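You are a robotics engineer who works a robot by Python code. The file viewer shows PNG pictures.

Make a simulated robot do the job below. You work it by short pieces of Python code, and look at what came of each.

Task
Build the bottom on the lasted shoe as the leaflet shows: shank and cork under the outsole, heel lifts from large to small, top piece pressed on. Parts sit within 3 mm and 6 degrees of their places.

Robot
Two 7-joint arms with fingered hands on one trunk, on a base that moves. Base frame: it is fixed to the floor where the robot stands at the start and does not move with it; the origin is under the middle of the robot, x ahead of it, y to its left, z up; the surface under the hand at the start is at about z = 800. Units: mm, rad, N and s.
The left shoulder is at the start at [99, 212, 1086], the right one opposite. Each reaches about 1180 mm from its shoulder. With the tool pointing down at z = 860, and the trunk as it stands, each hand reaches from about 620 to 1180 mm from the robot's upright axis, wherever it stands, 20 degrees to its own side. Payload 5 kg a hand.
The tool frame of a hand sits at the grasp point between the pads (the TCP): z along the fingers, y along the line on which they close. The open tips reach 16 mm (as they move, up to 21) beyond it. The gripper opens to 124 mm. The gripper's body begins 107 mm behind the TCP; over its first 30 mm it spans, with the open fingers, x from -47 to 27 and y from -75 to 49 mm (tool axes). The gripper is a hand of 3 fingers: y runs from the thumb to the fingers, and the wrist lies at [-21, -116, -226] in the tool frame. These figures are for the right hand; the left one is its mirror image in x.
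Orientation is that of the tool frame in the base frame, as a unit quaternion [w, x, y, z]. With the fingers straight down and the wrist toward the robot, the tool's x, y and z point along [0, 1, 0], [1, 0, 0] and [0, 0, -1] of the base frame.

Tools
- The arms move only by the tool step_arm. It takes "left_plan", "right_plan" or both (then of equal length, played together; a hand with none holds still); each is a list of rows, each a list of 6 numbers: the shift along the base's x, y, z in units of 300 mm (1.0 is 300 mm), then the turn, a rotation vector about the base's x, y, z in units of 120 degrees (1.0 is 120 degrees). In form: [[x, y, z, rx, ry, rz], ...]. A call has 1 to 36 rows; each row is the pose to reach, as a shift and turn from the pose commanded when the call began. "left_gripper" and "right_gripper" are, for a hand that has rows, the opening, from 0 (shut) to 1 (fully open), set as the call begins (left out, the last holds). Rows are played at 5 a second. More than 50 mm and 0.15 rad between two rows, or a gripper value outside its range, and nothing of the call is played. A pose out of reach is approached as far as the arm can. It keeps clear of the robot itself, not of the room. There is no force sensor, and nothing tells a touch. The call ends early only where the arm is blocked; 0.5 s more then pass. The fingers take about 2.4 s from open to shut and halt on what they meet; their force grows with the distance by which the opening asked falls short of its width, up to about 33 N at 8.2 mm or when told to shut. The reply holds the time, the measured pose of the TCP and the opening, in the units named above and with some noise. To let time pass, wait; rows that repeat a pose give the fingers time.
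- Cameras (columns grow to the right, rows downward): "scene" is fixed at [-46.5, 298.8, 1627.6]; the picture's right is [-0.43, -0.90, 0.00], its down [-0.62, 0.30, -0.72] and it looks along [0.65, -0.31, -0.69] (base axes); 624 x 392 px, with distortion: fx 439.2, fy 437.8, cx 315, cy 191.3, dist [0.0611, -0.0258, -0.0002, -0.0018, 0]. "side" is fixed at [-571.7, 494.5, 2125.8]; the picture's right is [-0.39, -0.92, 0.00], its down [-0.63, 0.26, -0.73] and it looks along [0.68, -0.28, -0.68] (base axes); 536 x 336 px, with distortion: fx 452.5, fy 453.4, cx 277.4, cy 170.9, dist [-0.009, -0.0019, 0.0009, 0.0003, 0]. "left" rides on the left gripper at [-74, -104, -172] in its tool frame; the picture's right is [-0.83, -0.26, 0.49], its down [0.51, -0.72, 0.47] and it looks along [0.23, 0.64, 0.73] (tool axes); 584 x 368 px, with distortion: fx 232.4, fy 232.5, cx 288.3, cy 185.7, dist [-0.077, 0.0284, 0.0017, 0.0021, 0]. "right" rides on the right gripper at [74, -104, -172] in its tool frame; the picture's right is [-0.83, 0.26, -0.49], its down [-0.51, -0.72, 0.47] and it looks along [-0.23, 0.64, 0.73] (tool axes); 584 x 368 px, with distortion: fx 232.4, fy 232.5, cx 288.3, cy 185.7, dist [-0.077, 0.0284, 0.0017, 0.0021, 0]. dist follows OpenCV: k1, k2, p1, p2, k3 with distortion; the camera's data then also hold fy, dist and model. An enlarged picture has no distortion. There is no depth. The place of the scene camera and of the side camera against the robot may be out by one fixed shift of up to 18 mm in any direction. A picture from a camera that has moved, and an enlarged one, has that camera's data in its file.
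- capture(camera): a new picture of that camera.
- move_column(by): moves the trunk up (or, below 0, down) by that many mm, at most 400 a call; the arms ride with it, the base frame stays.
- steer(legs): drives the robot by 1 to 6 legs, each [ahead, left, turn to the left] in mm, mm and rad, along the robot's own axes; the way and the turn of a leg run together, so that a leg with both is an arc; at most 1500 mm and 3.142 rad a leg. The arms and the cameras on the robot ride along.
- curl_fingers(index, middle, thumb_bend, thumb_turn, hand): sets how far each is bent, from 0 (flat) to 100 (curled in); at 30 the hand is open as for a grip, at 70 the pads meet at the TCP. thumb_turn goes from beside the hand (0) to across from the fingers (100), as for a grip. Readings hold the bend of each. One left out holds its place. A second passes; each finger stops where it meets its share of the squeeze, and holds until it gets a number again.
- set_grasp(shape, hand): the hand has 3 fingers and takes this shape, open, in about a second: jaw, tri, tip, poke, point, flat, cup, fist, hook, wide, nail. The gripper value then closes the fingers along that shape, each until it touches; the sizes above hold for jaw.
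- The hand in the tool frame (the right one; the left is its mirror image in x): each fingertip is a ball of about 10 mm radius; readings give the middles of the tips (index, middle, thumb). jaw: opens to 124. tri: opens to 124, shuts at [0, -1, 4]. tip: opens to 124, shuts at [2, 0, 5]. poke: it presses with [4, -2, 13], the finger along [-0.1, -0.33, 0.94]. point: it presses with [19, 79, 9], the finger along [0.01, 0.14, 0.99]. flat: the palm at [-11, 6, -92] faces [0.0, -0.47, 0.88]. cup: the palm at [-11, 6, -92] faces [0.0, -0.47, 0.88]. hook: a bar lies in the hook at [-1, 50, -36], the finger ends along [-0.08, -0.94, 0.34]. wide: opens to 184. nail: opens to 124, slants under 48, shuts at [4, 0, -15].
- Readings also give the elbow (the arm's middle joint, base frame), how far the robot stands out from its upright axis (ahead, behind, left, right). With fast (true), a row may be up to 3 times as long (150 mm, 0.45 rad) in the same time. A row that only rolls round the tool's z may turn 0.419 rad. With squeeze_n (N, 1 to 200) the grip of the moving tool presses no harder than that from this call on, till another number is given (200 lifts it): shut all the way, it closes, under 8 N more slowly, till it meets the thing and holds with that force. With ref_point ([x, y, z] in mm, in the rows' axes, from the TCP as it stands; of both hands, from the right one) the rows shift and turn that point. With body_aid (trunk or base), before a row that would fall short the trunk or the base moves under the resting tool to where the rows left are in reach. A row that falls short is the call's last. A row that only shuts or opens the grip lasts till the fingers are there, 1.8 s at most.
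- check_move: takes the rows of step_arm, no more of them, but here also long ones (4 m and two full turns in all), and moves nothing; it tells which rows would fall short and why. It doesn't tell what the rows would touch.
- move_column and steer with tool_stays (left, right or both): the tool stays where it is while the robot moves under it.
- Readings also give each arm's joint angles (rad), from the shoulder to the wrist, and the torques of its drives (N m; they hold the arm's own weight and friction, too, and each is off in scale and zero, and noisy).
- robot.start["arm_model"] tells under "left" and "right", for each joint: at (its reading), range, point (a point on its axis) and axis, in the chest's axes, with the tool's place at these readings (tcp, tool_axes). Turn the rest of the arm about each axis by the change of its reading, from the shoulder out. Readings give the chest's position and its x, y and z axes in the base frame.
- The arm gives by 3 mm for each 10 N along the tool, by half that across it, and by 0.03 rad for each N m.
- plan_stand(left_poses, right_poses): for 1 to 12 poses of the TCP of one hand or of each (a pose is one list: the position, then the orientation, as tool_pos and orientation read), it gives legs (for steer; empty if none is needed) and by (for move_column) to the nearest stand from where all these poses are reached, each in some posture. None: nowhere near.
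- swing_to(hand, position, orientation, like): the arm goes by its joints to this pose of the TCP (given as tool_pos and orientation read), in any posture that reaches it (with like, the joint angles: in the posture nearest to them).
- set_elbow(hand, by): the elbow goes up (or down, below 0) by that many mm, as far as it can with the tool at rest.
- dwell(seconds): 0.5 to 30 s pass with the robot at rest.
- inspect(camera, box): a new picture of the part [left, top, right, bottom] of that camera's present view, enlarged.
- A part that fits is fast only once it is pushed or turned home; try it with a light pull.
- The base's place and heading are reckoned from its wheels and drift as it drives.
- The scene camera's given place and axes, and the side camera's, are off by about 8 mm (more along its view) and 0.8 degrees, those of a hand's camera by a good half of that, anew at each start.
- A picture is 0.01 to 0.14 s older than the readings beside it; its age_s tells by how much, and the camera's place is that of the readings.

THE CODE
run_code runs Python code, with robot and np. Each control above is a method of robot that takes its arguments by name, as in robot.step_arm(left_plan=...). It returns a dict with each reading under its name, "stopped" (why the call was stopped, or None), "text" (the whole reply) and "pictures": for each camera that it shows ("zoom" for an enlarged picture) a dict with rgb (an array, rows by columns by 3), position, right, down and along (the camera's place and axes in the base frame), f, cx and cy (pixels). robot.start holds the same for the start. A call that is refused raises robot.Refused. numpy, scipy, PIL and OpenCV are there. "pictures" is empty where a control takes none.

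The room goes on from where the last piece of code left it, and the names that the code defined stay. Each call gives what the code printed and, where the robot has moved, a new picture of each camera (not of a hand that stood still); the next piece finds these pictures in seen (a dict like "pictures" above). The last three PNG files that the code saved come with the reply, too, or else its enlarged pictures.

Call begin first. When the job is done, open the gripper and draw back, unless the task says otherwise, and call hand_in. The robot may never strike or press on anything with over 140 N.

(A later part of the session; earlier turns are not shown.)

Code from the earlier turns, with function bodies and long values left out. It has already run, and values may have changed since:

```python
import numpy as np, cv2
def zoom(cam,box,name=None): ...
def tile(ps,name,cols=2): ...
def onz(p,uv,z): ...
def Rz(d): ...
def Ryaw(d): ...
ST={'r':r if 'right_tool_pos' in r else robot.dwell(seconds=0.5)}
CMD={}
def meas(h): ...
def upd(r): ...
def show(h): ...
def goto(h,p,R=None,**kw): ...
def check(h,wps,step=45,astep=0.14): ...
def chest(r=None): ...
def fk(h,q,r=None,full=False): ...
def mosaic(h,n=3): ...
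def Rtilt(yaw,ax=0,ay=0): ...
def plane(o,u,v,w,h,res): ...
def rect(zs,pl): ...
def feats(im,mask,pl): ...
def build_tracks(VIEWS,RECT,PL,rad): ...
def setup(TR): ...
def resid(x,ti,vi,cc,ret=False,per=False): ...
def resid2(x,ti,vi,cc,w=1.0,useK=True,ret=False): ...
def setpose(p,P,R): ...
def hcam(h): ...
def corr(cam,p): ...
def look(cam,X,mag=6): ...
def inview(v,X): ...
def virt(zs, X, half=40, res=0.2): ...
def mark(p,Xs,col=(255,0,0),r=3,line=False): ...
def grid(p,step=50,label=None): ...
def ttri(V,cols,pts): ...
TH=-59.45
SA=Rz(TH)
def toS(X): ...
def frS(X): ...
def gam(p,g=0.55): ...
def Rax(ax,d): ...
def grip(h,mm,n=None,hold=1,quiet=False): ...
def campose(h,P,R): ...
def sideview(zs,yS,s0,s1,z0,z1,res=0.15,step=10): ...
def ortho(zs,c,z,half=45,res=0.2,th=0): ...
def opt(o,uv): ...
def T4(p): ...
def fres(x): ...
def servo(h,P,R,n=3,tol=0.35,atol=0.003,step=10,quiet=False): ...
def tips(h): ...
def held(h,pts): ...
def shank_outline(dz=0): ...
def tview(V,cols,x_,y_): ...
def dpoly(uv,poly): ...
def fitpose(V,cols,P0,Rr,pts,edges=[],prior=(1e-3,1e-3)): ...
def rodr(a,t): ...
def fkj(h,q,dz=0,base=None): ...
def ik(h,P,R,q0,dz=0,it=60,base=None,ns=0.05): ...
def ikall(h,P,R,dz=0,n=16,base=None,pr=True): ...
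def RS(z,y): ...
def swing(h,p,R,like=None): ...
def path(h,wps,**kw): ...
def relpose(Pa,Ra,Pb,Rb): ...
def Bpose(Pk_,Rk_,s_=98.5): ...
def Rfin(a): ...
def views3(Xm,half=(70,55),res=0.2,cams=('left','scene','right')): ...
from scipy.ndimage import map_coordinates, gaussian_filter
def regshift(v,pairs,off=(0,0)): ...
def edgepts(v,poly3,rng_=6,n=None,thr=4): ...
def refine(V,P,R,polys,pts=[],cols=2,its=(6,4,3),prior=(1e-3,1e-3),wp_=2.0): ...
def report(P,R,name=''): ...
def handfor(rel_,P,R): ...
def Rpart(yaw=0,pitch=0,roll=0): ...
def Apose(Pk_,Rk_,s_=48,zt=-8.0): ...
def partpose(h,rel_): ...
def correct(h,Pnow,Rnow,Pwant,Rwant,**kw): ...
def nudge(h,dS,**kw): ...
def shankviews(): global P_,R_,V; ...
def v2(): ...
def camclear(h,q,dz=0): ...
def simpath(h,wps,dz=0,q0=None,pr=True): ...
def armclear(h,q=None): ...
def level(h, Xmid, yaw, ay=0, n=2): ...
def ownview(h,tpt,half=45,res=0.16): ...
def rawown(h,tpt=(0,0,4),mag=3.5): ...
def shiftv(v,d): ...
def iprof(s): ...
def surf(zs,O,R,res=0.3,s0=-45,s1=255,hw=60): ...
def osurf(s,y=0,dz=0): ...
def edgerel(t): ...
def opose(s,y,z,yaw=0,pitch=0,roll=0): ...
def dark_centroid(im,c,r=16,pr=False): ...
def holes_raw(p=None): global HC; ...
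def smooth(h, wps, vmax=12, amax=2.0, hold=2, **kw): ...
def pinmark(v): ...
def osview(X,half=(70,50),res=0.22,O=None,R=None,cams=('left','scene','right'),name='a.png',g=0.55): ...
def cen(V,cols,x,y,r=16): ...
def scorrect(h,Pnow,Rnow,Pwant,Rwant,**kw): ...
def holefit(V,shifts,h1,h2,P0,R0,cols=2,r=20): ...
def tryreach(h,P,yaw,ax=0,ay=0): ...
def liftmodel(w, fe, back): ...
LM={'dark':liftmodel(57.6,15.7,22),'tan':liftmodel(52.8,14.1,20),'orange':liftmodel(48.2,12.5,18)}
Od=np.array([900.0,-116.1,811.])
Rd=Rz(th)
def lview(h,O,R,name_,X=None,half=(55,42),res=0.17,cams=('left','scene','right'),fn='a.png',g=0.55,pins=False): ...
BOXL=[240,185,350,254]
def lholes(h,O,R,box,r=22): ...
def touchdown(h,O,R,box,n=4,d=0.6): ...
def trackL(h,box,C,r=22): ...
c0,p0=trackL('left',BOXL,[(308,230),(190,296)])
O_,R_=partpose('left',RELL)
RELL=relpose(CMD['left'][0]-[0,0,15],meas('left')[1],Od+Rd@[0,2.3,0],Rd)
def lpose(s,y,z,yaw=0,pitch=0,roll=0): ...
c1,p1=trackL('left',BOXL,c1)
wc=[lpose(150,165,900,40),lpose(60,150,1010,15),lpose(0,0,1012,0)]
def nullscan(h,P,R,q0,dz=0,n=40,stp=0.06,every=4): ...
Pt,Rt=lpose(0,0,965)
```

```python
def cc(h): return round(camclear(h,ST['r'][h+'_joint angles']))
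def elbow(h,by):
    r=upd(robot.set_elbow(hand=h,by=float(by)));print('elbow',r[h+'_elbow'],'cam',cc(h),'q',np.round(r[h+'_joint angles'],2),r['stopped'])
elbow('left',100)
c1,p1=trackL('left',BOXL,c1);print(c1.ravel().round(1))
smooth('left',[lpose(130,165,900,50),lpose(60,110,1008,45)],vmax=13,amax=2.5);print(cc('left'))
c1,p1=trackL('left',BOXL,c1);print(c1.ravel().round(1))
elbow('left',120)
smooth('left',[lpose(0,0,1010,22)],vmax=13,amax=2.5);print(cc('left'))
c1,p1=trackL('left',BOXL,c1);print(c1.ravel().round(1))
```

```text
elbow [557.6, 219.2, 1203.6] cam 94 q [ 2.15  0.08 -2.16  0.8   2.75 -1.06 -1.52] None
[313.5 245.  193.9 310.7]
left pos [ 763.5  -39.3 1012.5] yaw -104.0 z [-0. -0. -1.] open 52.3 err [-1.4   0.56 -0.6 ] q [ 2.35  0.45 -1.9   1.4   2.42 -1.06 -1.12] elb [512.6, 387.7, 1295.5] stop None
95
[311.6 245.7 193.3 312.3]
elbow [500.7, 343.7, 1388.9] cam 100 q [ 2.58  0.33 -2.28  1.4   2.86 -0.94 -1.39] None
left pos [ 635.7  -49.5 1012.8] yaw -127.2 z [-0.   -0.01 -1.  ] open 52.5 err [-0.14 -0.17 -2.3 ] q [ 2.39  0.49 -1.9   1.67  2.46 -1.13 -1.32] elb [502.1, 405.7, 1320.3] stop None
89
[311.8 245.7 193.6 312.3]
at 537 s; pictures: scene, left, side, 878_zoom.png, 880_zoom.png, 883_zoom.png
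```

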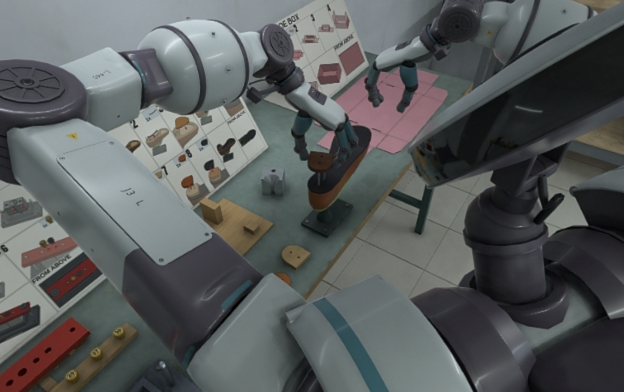

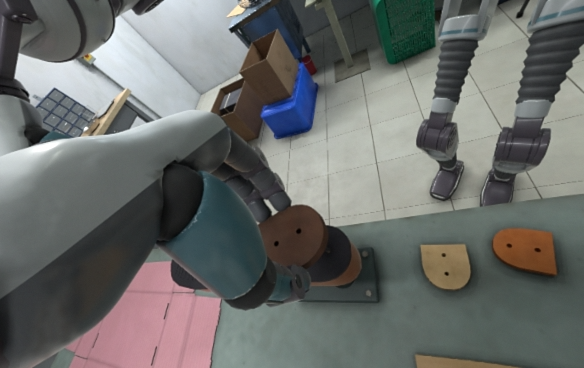

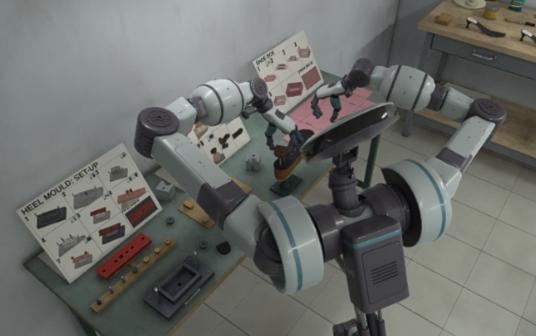

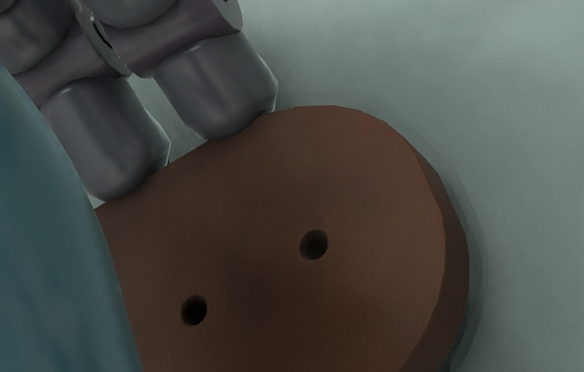

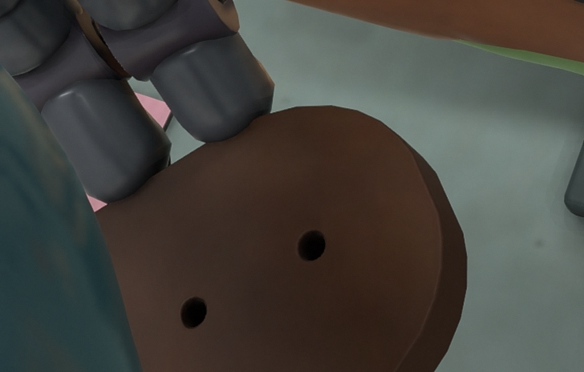

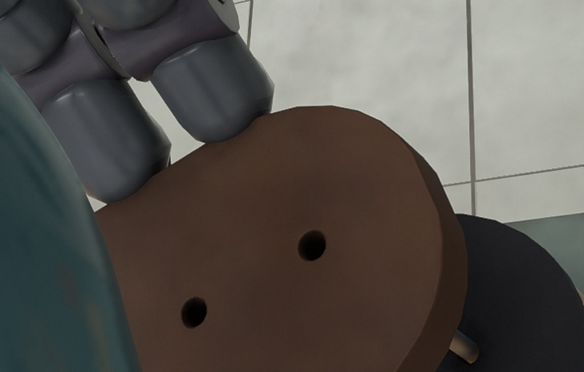

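```python
elbow('left',60)
smooth('left',[lpose(0,0,1004,0)],vmax=12,amax=2.5,hold=3);print(cc('left'))
O_,R_=frS([0,0,1004]),SA
V=lview(None,O_,R_,'dark',X=frS([12,0,978]),half=(50,50),res=0.17,pins=True)
```

```text
elbow [494.4, 382.6, 1378.7] cam 95 q [ 2.52  0.43 -2.1   1.67  2.65 -1.04 -1.46] None
left pos [ 630.   -52.7 1007.7] yaw -149.1 z [-0.01 -0.   -1.  ] open 52.3 err [-0.54 -0.15 -1.4 ] q [ 2.35  0.4  -1.87  1.58  2.48 -1.36 -1.62] elb [519.1, 367.8, 1311.6] stop None
77
at 542 s; pictures: scene, left, side, a.png
```

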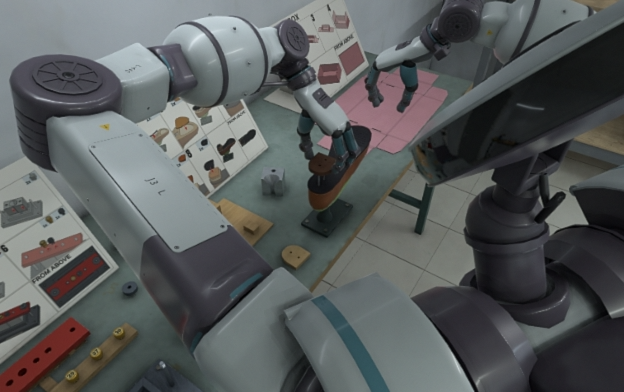

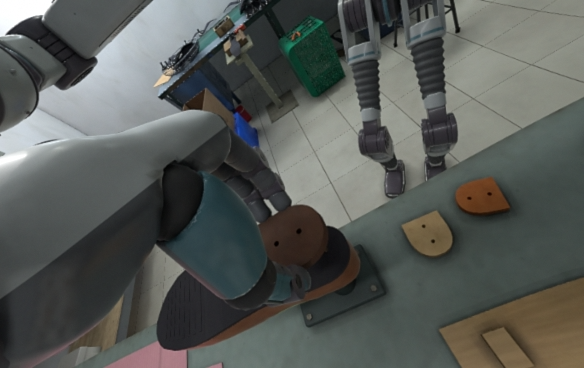

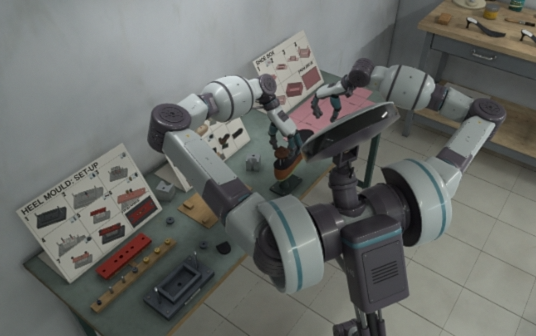

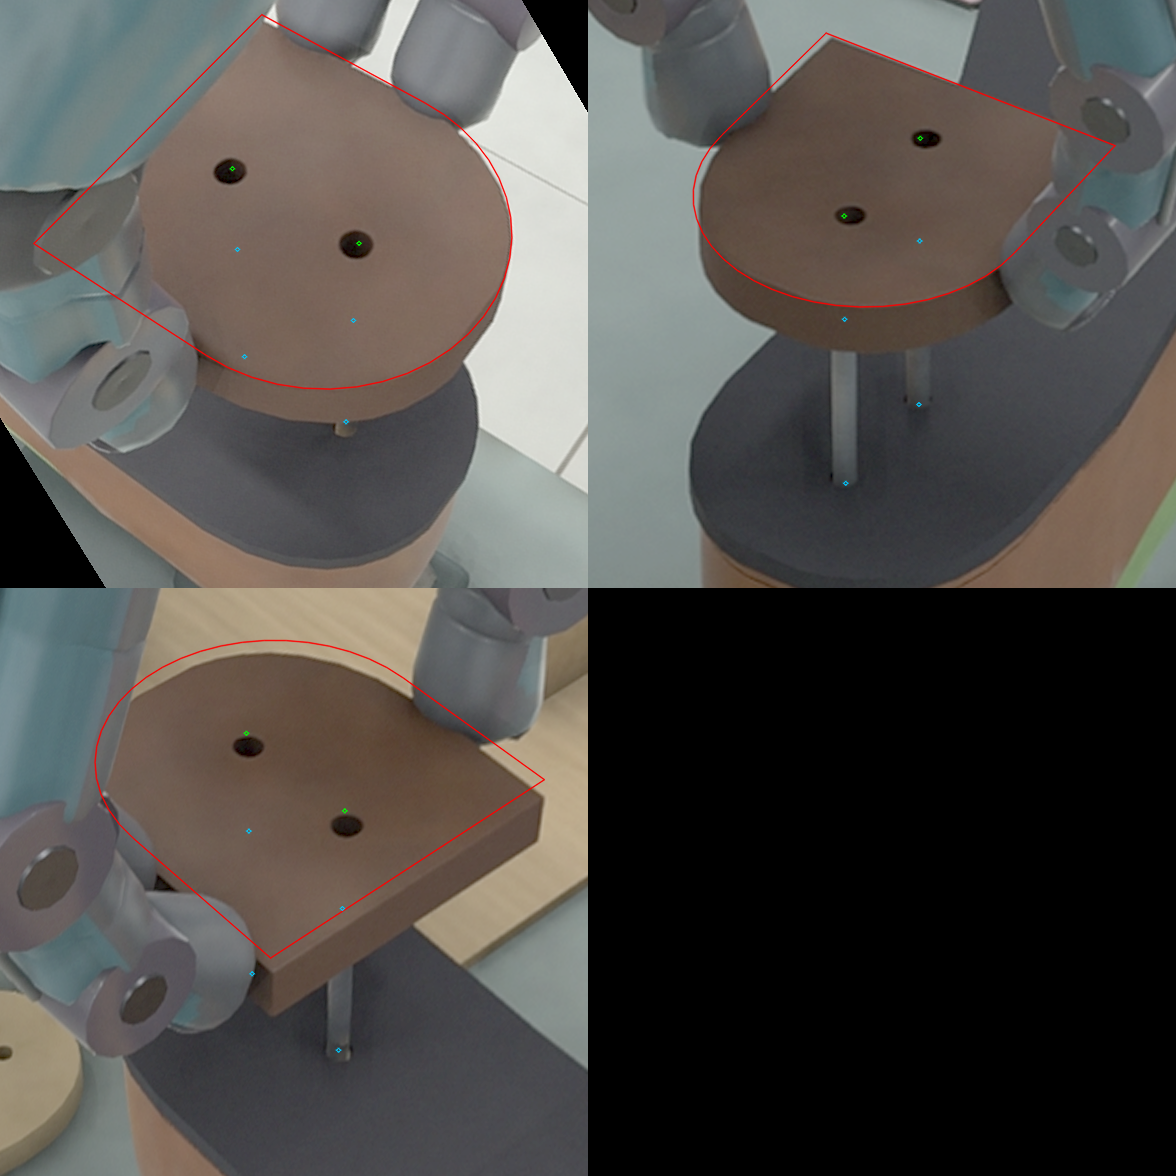

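```python
def dark_centroid(im,c,r=16,pr=False):
    g=gaussian_filter(im.astype(float).mean(2),0.7);x0,y0=int(c[0]),int(c[1])
    for it in range(3):
        sub=g[max(0,y0-r):y0+r+1,max(0,x0-r):x0+r+1];bg=np.percentile(sub,75);lo=np.percentile(sub,2);w=np.clip((bg-0.15*(bg-lo)-sub)/(0.25*(bg-lo)),0,1)
        yy,xx=np.mgrid[0:sub.shape[0],0:sub.shape[1]];cx=max(0,x0-r)+(w*xx).sum()/w.sum();cy=max(0,y0-r)+(w*yy).sum()/w.sum();x0,y0=int(round(cx)),int(round(cy))
    return np.array([cx,cy])
Pf,Rf,Vs=holefit(V,[(-1,6),(-0.4,-3.5),(1,4)],[(356,244),(850,215),(248,746)],[(230,171),(927,139),(347,825)],O_,SA,r=24)
M=LM['dark']
P2,R2=fitpose(Vs,2,Pf,Rf,[((0,0,0),(356,244)),((24,0,0),(230,171)),((0,0,0),(850,215)),((24,0,0),(927,139)),((0,0,0),(248,746)),((24,0,0),(347,825)),(M[1],(543,797)),(M[0],(271,967)),(M[1],(832,39))]);report(P2,R2)
```

```text
h1 [   1.01   -0.82 1003.07] [0.2, 0.1, 0.1] h2 [  25.     -0.77 1002.86] [0.2, 0.2, 0.1] d 23.99
fit res [-0.5  0.9  0.7 -0.6 -0.9 -0.2 -0.4  1.1  1.  -0.7 -0.7 -0.3]
 S pos [   1.01   -0.83 1003.09] yaw 0.13 pitch(toe up) -0.51 roll 0.00
fit res [-0.3  1.1 -0.2  0.8  0.9 -0.2 -0.5 -1.5 -1.6 -0.1 -1.9 -0.7  0.9  1.3  0.5  0.5 -0.1 -0.7]
 S pos [   0.91   -0.9  1003.14] yaw 0.14 pitch(toe up) -0.29 roll -2.33
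at 542 s; pictures: none, as the robot has not moved
```

```python
O_=frS([0,0,993.8])
scorrect('left',frS([0.97,-0.85,1003.1]),Rpart(0.13,-0.4,-2.0),O_,SA,vmax=3,amax=1,hold=3)
V=lview(None,O_,SA,'dark',X=frS([12,0,974]),half=(50,50),res=0.17,pins=True)
```

```text
left pos [631.4 -50.8 998.3] yaw -149.4 z [ 0.03  0.01 -1.  ] open 52.3 err [ 0.86  0.57 -1.53] q [ 2.37  0.39 -1.9   1.6   2.46 -1.33 -1.62] elb [521.0, 361.7, 1314.8] stop None
at 544 s; pictures: scene, left, side, a.png
```

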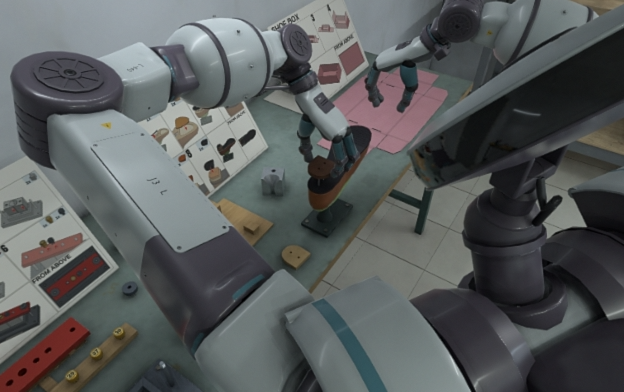

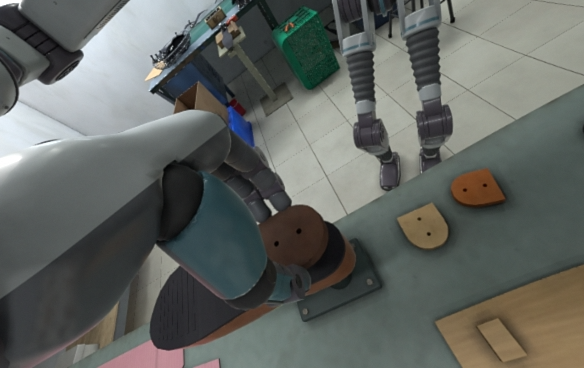

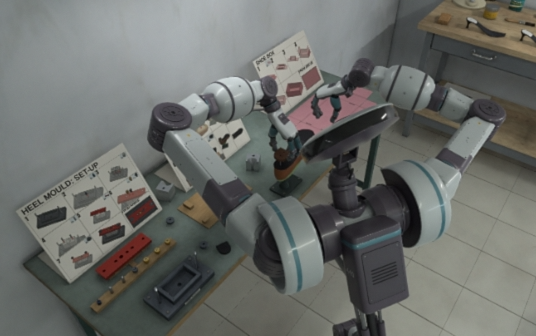

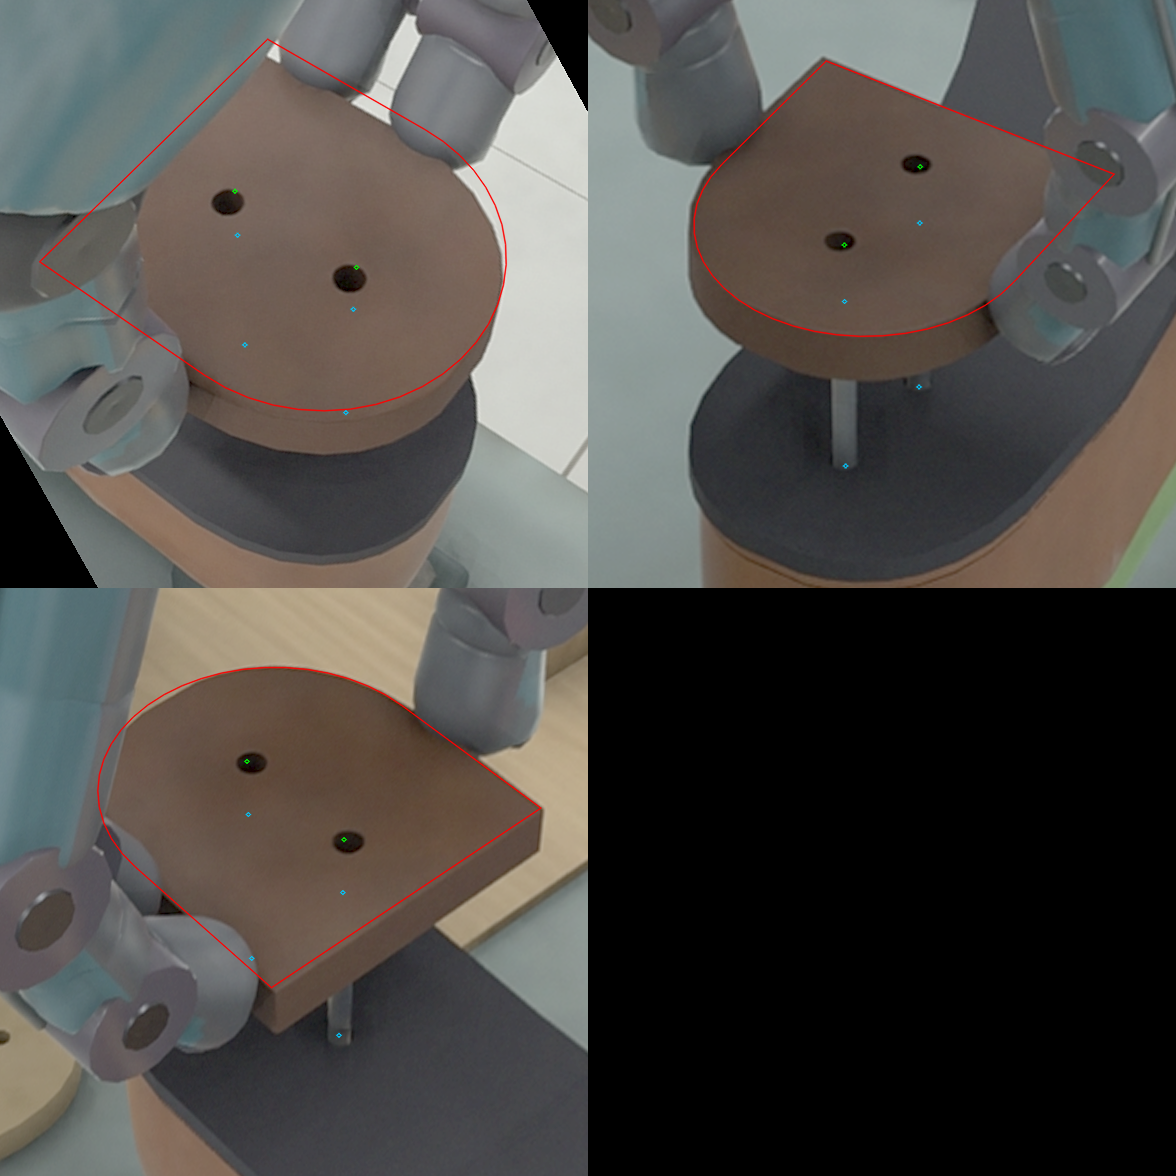

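```python
Pf,Rf,Vs=holefit(V,[(-1,6),(-0.4,-3.5),(1,4)],[(840,241),(251,763)],[(916,164),(348,842)],O_,SA,r=24)
e=toS(Pf);nudge('left',[-e[0],-e[1],0],quiet=True,hold=2)
smooth('left',[(CMD['left'][0]+[0,0,-8],None)],vmax=1.5,amax=1,hold=2,quiet=True)
c2,p2=trackL('left',BOXL,c1);print(c1.ravel().round(1),c2.ravel().round(1))
if np.abs(c2-c1).max()<5:
    smooth('left',[(CMD['left'][0]+[0,0,-10],None)],vmax=2,amax=1,hold=2)
    O_=frS([0,0,e[2]-18])
else: O_=frS([0,0,e[2]-8])
V=lview(None,O_,SA,'dark',X=frS([12,0,968]),half=(50,50),res=0.17,pins=True)
```

```text
h1 [ -0.1    0.81 993.57] [0.1, 0.1] h2 [ 23.86   0.75 993.4 ] [0.1, 0.1] d 23.97
fit res [-0.5 -0.4 -0.5  0.5 -0.4 -0.5 -0.3  0.5]
 S pos [ -0.12   0.81 993.57] yaw -0.14 pitch(toe up) -0.40 roll -0.00
[311.8 245.7 193.6 312.3] [312.3 245.7 194.  312.5]
left pos [629.6 -51.1 981.7] yaw -149.4 z [ 0.03  0.01 -1.  ] open 52.2 err [-0.3   0.79 -0.13] q [ 2.35  0.39 -1.9   1.6   2.44 -1.32 -1.62] elb [521.4, 366.7, 1304.7] stop None
at 548 s; pictures: scene, left, side, a.png
```

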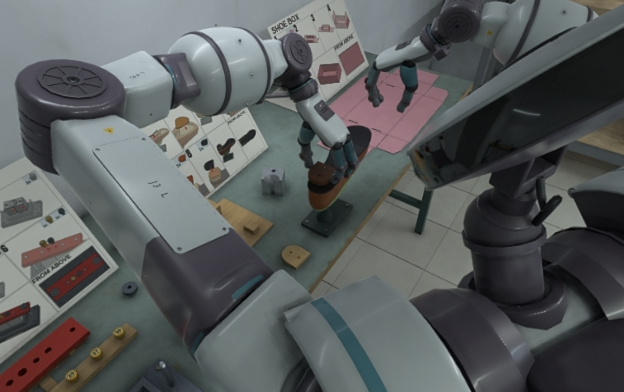

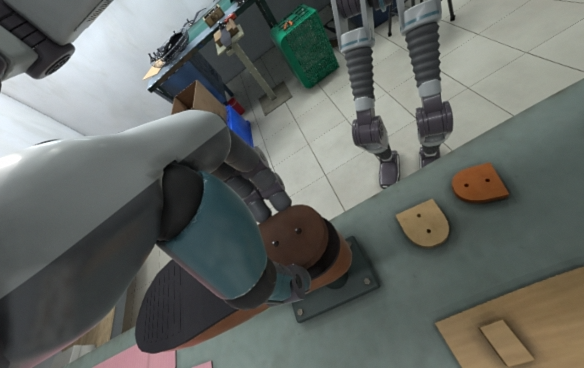

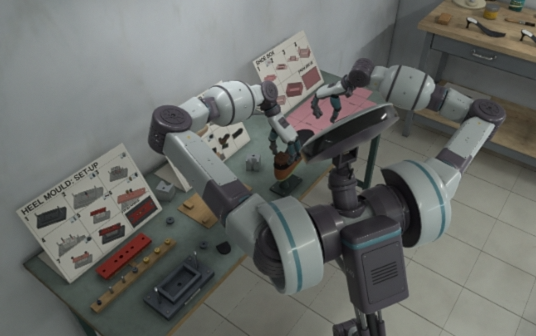

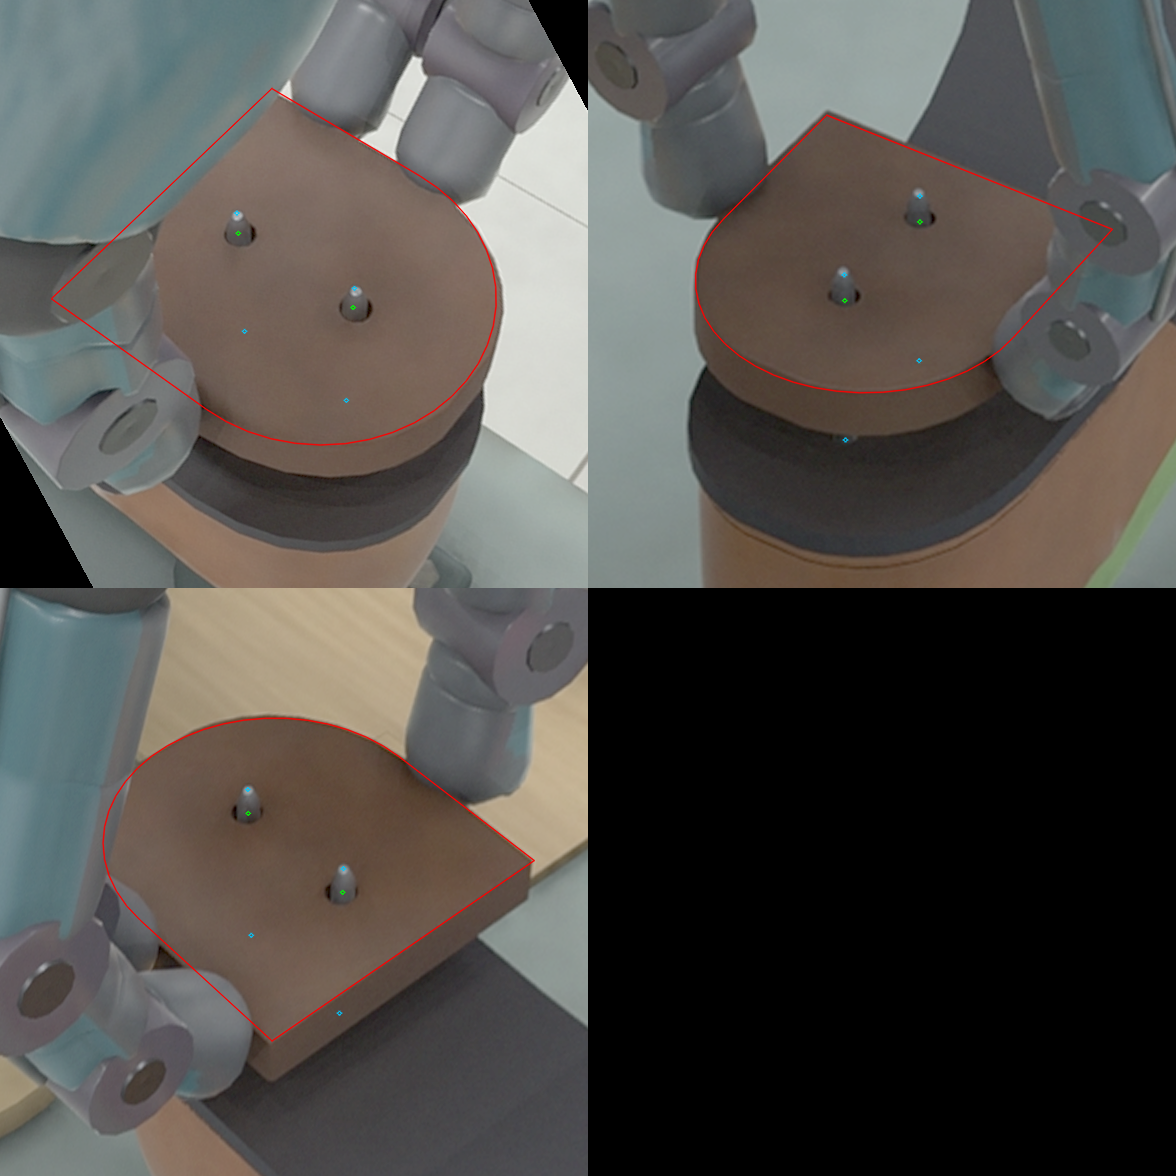

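```python
smooth('left',[(CMD['left'][0]+[0,0,-21.3],None)],vmax=3,amax=1,hold=3)
V=lview(None,frS([0,0,954]),SA,'dark',X=frS([12,0,955]),half=(50,45),res=0.2,pins=True,fn='b.png')
grip('left',62,hold=2);grip('left',74,hold=2)
smooth('left',[(CMD['left'][0]+[0,0,75],None)],vmax=14,amax=3);print(cc('left'))
V=lview(None,frS([0,0,953.8]),SA,'dark',X=frS([12,0,955]),half=(50,45),res=0.17,pins=True)
```

```text
left pos [630.7 -51.5 960.4] yaw -149.4 z [ 0.03  0.01 -1.  ] open 52.2 err [ 0.8   0.39 -0.13] q [ 2.31  0.39 -1.91  1.6   2.41 -1.3  -1.64] elb [523.0, 363.8, 1293.6] stop None
opening 61.7 tips [[-8.3, 39.8, 4.8], [17.2, 40.2, 5.1], [0.7, -43.7, 4.1]] bend [50.0, 50.0, 50.0, 100.0] None
opening 72.5 tips [[-8.3, 47.2, 4.5], [16.1, 45.7, 5.0], [0.0, -48.2, 5.2]] bend [46.0, 46.0, 47.0, 100.0] None
left pos [ 628.   -51.7 1033.7] yaw -149.4 z [ 0.03  0.01 -1.  ] open 72.5 err [-1.9   0.19 -1.83] q [ 2.4   0.4  -1.87  1.59  2.48 -1.38 -1.6 ] elb [517.5, 367.8, 1330.5] stop None
75
at 556 s; pictures: scene, left, side, b.png, a.png
```

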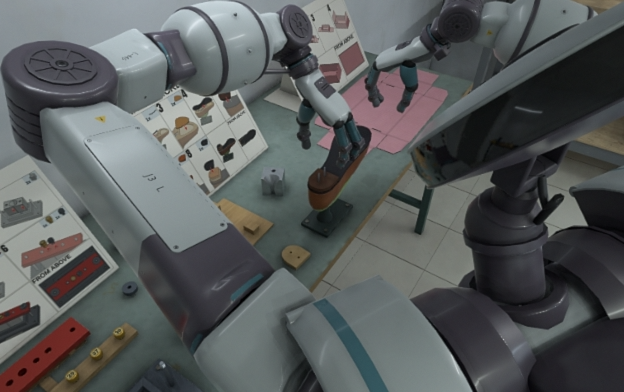

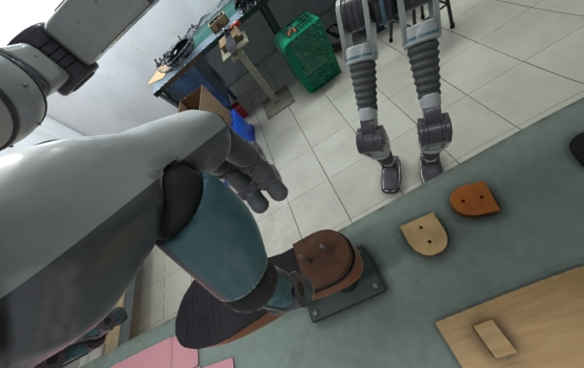

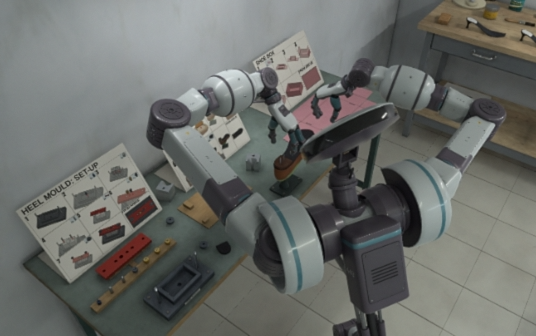

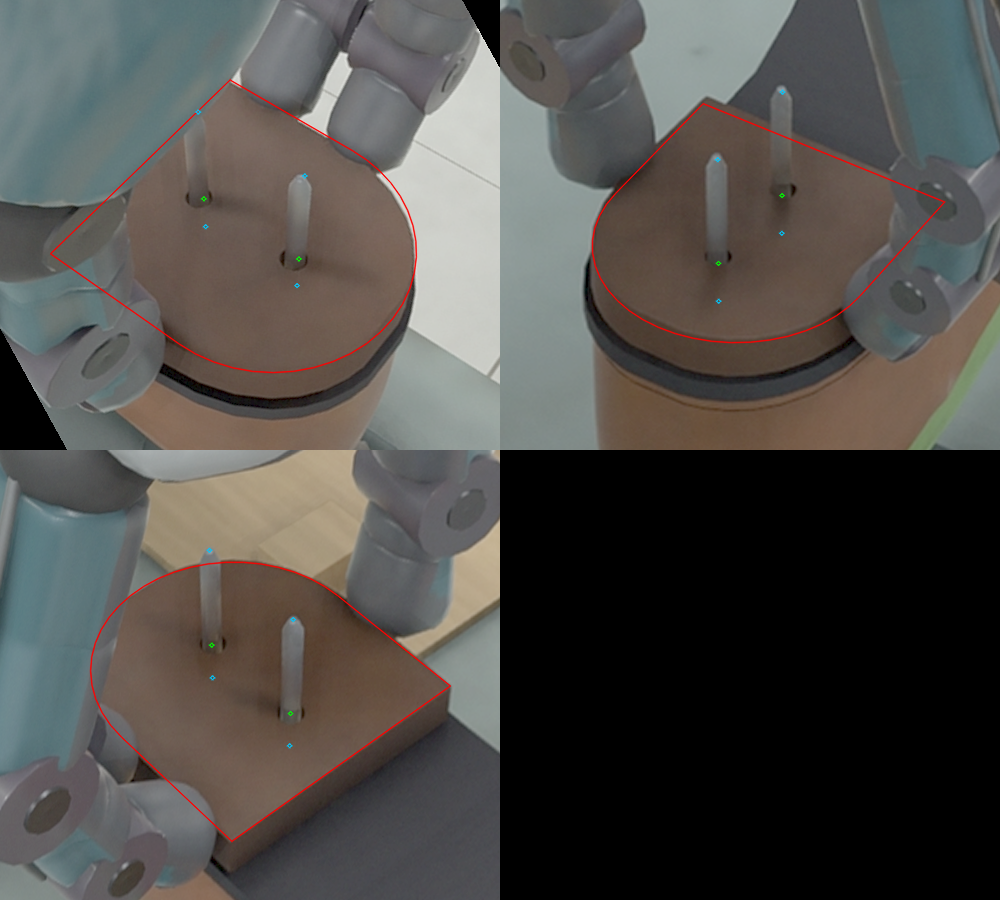

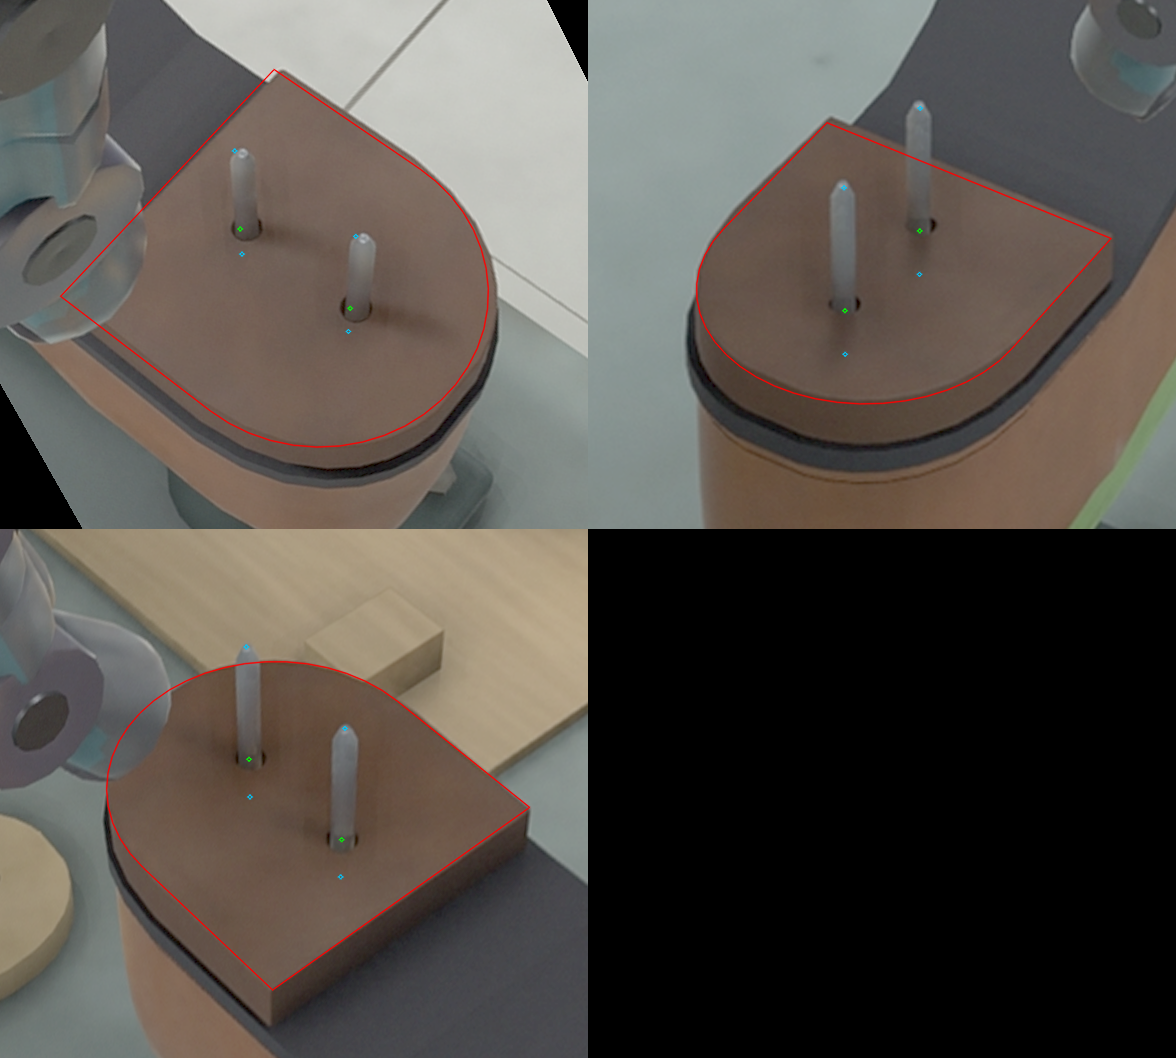

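```python
OBS=(frS([10,215,990]),Rtilt(TH-28,-20,0))
wl=[(frS([15,120,1040]),Rtilt(TH-55,-8,0)),OBS]
simpath('left',wl);r=check('left',wl)
if 'every row' in r['text']: smooth('left',wl,vmax=30,amax=8);print(cc('left'))
tht=-154.1;Ot=np.array([572.44,61.32,811.]);Rtn=Rz(tht)
RGr=Rtilt(tht+90,-1.0,0);Xm=Ot+Rtn@[15,0,0];print(toS(Xm))
wr_=[(frS([100,-60,1075]),Ryaw(10)),(frS([-110,-10,1060]),Ryaw(-50)),(Xm+[0,0,170],RGr),(Xm+[0,0,80],RGr),(Xm+[0,0,6],RGr)]
qq=simpath('right',wr_);print(armclear('right',qq));r=check('right',wr_)
```

```text
[ 2.01  0.56 -1.35  1.43  2.19 -1.4  -1.15] margin 0.51 err 0.000 cam 64 elbS [-472.  134. 1176.] wrS [ -51.  252. 1247.]
   [ 1.76  0.66 -1.11  1.39  2.06 -1.14 -0.99] margin 0.68 err 0.000 cam 77 elbS [-532.  120. 1088.] wrS [-144.  321. 1162.]
every row is in reach
left fingertips at the last pose, as now bent (base frame): [[808.0, 18.0, 1000.0], [832.0, 20.0, 1000.0], [812.0, 108.0, 969.0]]
left pos [814.2  64.5 989.5] yaw -87.3 z [ 0.01 -0.34 -0.94] open 72.6 err [-0.94  1.13 -0.5 ] q [ 2.08  0.72 -1.64  1.4   2.46 -0.94 -1.18] elb [462.1, 497.9, 1196.6] stop None
101
[-112.81  -10.    811.  ]
   [ 2.21  1.03 -1.45  2.29 -1.95  1.4  -2.02] margin 0.22 err 0.000 cam 108 elbS [ 351. -520. 1238.] wrS [  79. -176. 1300.]
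   [ 2.63  0.23 -1.86  2.09 -1.5   1.75 -0.53] margin 0.19 err 0.000 cam 108 elbS [ 150. -242. 1433.] wrS [-221.  -50. 1285.]
   [ 2.56  0.13 -1.98  2.03 -1.45  1.72 -0.26] margin 0.27 err 0.000 cam 108 elbS [ 120. -199. 1403.] wrS [-234.  -22. 1204.]
   [ 2.43  0.09 -2.07  2.01 -1.57  1.67 -0.19] margin 0.31 err 0.000 cam 108 elbS [ 116. -169. 1343.] wrS [-234.  -22. 1114.]
   [ 2.3   0.06 -2.13  1.97 -1.69  1.65 -0.15] margin 0.35 err 0.000 cam 108 elbS [ 115. -151. 1281.] wrS [-234.  -22. 1040.]
194
every row is in reach
right fingertips at the last pose, as now bent (base frame): [[579.0, 31.0, 813.0], [557.0, 22.0, 812.0], [545.0, 83.0, 812.0]]
at 560 s; pictures: scene, left, side
```

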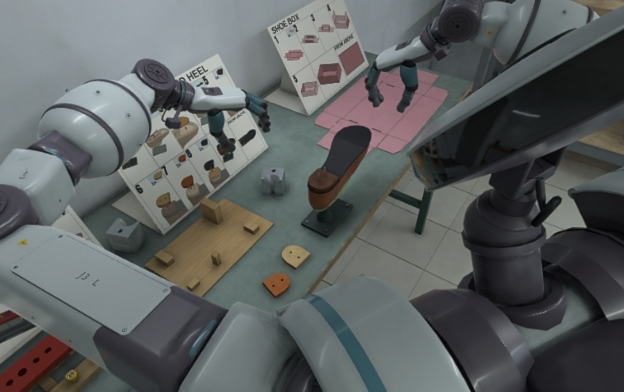

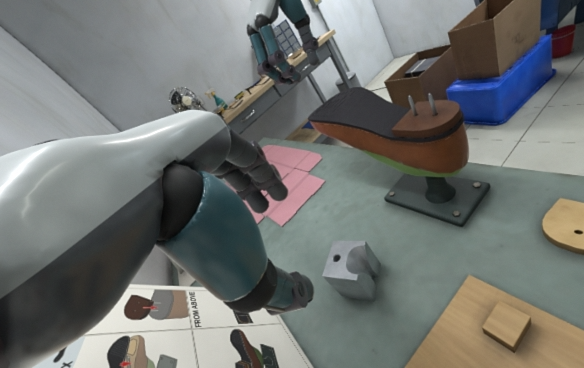

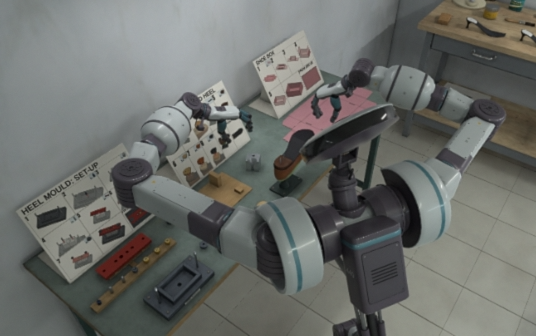

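```python
grip('right',66,quiet=True)
smooth('right',wr_[:3],vmax=32,amax=8);print(cc('right'),armclear('right'))
if armclear('right')>170:
    smooth('right',[(Xm+[0,0,60],RGr)],vmax=16,amax=4,hold=3);print(cc('right'),armclear('right'))
V=lview('right',Ot,Rtn,'tan',half=(70,55),res=0.22,g=0.8)
```

```text
right pos [558.5  55.1 981.2] yaw -64.5 z [ 0.01 -0.02 -1.  ] open 62.0 err [-0.45  0.33  0.2 ] q [ 2.49  0.15 -1.94  2.03 -1.49  1.78 -0.25] elb [521.3, -252.4, 1381.6] stop None
108 310
right pos [558.2  55.1 872.1] yaw -64.3 z [ 0.01 -0.01 -1.  ] open 62.0 err [-0.75  0.33  1.1 ] q [ 2.36  0.1  -2.06  2.   -1.63  1.7  -0.18] elb [544.8, -226.9, 1315.9] stop None
108 229
at 568 s; pictures: scene, right, side, a.png
```

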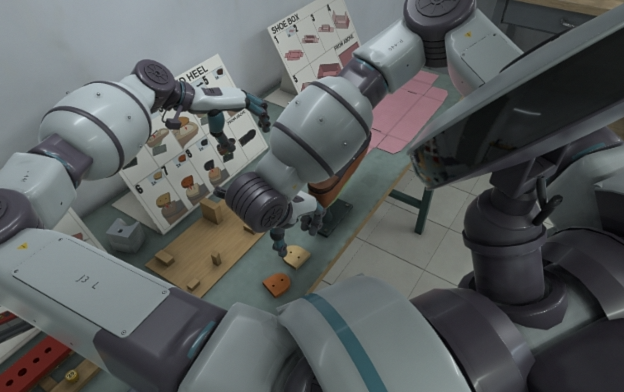

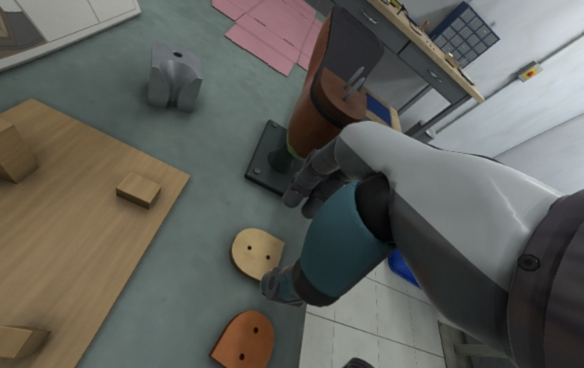

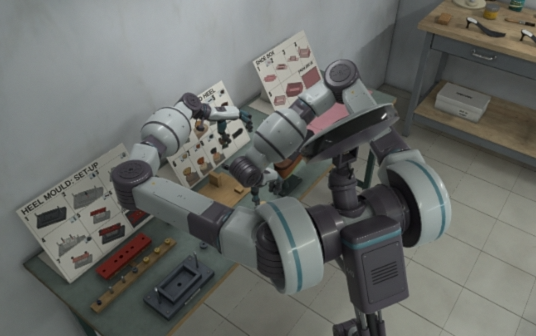

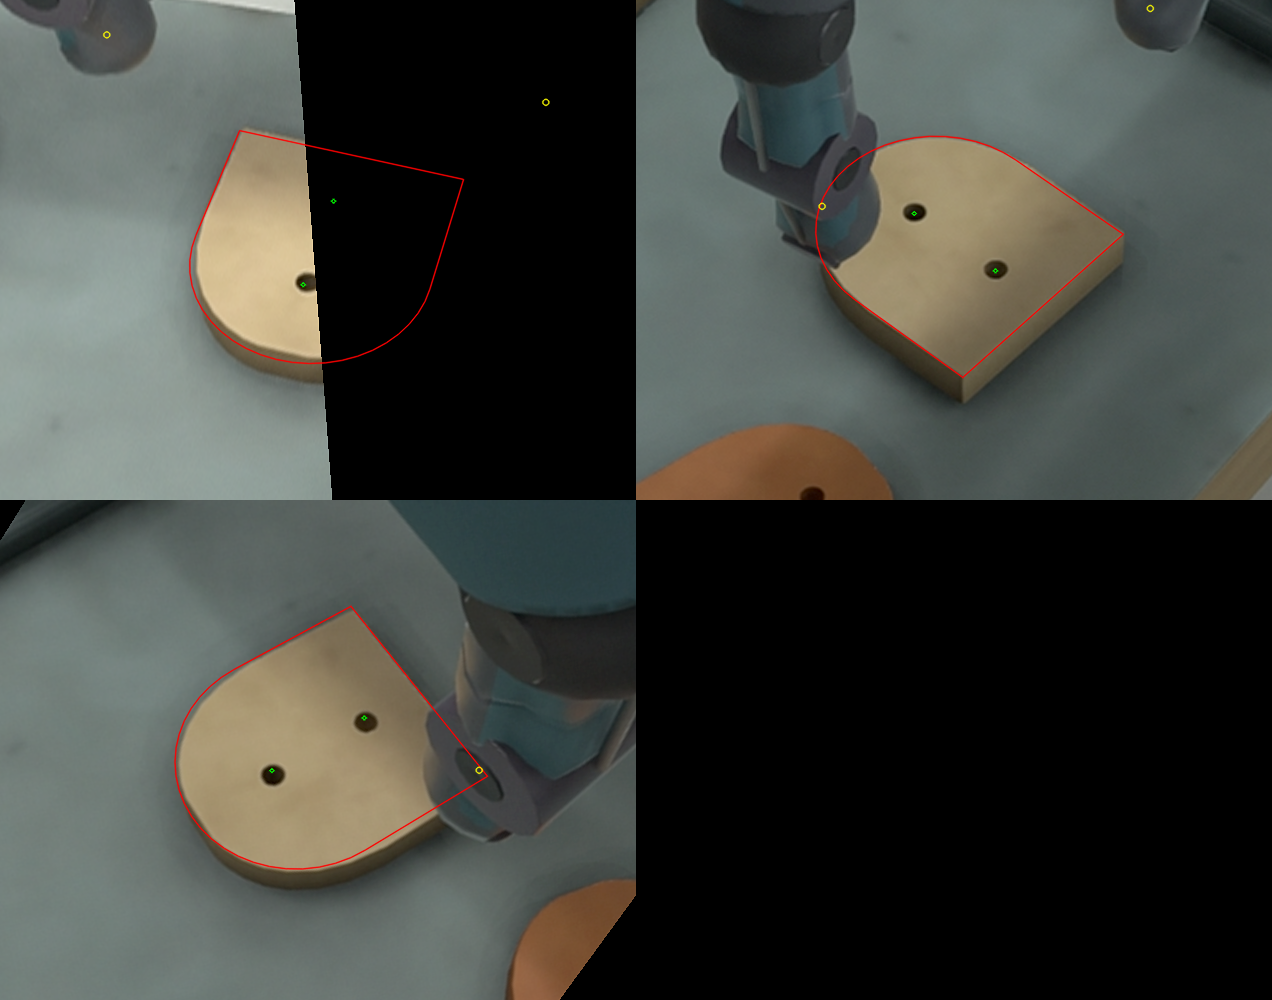

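```python
PGr=np.r_[(Xm+RGr[:,1]*0.6)[:2],817.6]
smooth('right',[(PGr+[0,0,16],RGr)],vmax=10,amax=3,hold=2,quiet=True)
print(((tips('right')-Ot)@Rtn).round(1))
smooth('right',[(PGr,RGr)],vmax=3,amax=1,hold=3)
print(((tips('right')-Ot)@Rtn).round(1),armclear('right'))
BOXR=[228,185,338,254]
p=touchdown('right',Ot,Rtn,BOXR,n=5)
V=lview('right',Ot,Rtn,'tan',half=(62,50),res=0.2,g=0.8,cams=('scene','right'))
```

```text
[[  8.5  44.3  18.9]
 [ 31.6  44.   18.9]
 [ 15.9 -41.4  17.7]]
right pos [557.9  54.8 817.6] yaw -64.3 z [ 0.01 -0.01 -1.  ] open 62.0 err [-1.31  0.57  0.  ] q [ 2.29  0.07 -2.12  1.97 -1.7   1.66 -0.15] elb [551.5, -212.5, 1278.5] stop None
[[  7.9  41.8   2.5]
 [ 31.1  41.5   2.4]
 [ 15.3 -43.9   1.1]] 195
px per mm [ 2.55 -1.98  2.85 -1.73] t [36.5  1.7 12.6 -1.9 -0.9  1.7 -0.6]
cmd z 817.0 moved -0.07 [-0.1  0.3 -0.1  0.3] t [35.5  2.4 13.  -2.3 -1.   1.6 -0.5]
cmd z 816.4 moved 0.85 [ 1.8 -2.2  2.  -2.1] t [35.8  0.3 12.5 -2.5 -1.   1.7 -0.6]
cmd z 815.8 moved -0.18 [-0.1  1.  -0.1  0.9] t [34.   1.3 12.2 -1.7 -0.7  1.2 -0.7]
at 576 s; pictures: scene, right, side, a.png
```

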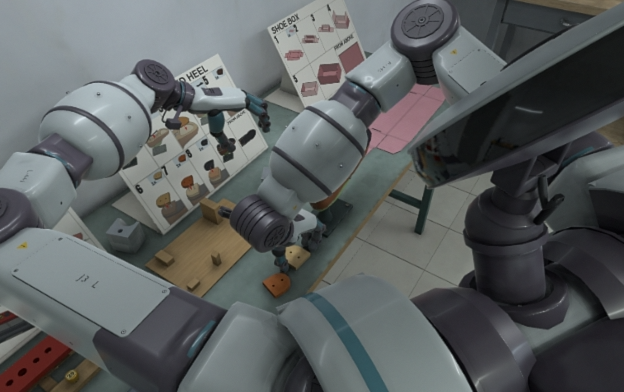

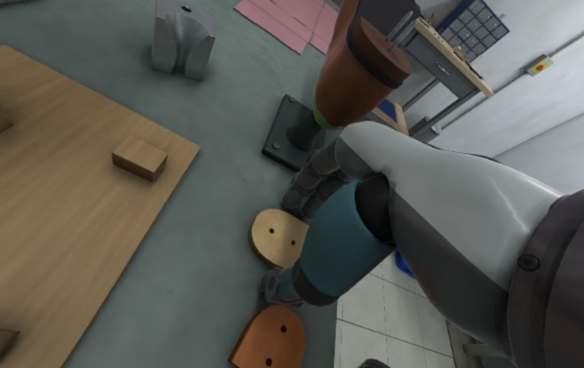

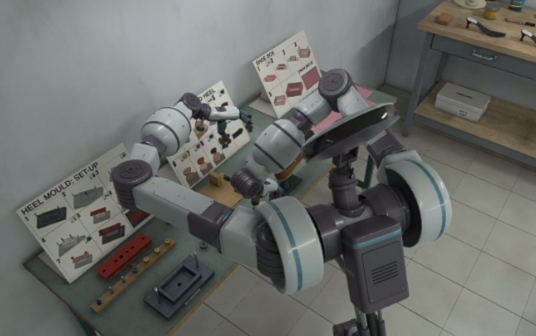

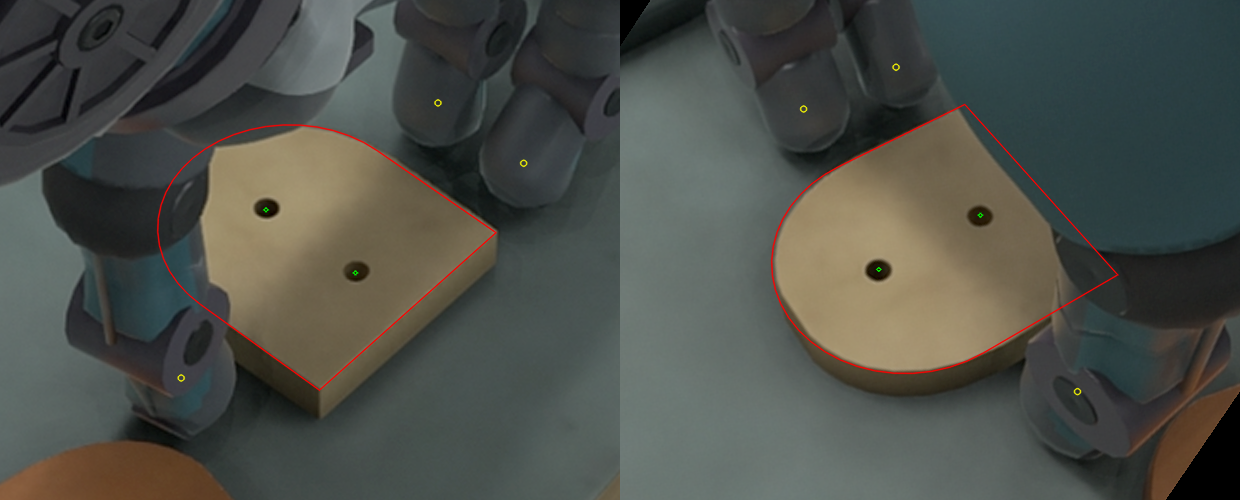

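```python
RGr=Rtilt(tht+90,0.3,0)
goto('right',np.r_[CMD['right'][0][:2],815.8],RGr,astep=0.01,hold=3,quiet=True)
print(((tips('right')-Ot)@Rtn).round(1))
cpre,p=lholes('right',Ot,Rtn,BOXR)
grip('right',0,n=8,hold=8)
c0,p0=trackL('right',BOXR,cpre);print(cpre.ravel().round(1),c0.ravel().round(1))
pp=corr('right',p0);dd=(onz(pp,c0,811)-onz(pp,cpre,811));print('moved',dd.round(2))
RELL=relpose(CMD['right'][0],meas('right')[1],Ot+dd[0],Rtn)
smooth('right',[(CMD['right'][0]+[0,0,15],None)],vmax=3,amax=1,hold=3)
c1,p1=trackL('right',BOXR,c0);print(c1.ravel().round(1))
tile([gam(p0,0.8),gam(p1,0.8)],'b.png')
```

```text
[[  8.1  43.1  -0.6]
 [ 31.3  42.8  -0.6]
 [ 16.2 -43.5   0.3]]
opening 48.7 tips [[9.2, 32.9, 4.7], [-15.0, 34.0, 5.5], [-0.4, -35.5, 3.9]] bend [55.0, 55.0, 55.0, 100.0] None
[233.7 240.9 347.  303.4] [232.6 243.4 345.7 306.9]
moved [[-0.2   0.5   0.  ]
 [-0.27  0.69  0.  ]]
right pos [559.4  53.9 829.9] yaw -64.3 z [-0.    0.01 -1.  ] open 48.3 err [ 0.19 -0.33 -0.9 ] q [ 2.3   0.09 -2.1   1.98 -1.68  1.66 -0.16] elb [551.2, -224.0, 1287.1] stop None
[232.  244.6 345.3 307.9]
at 582 s; pictures: scene, right, side, b.png
```

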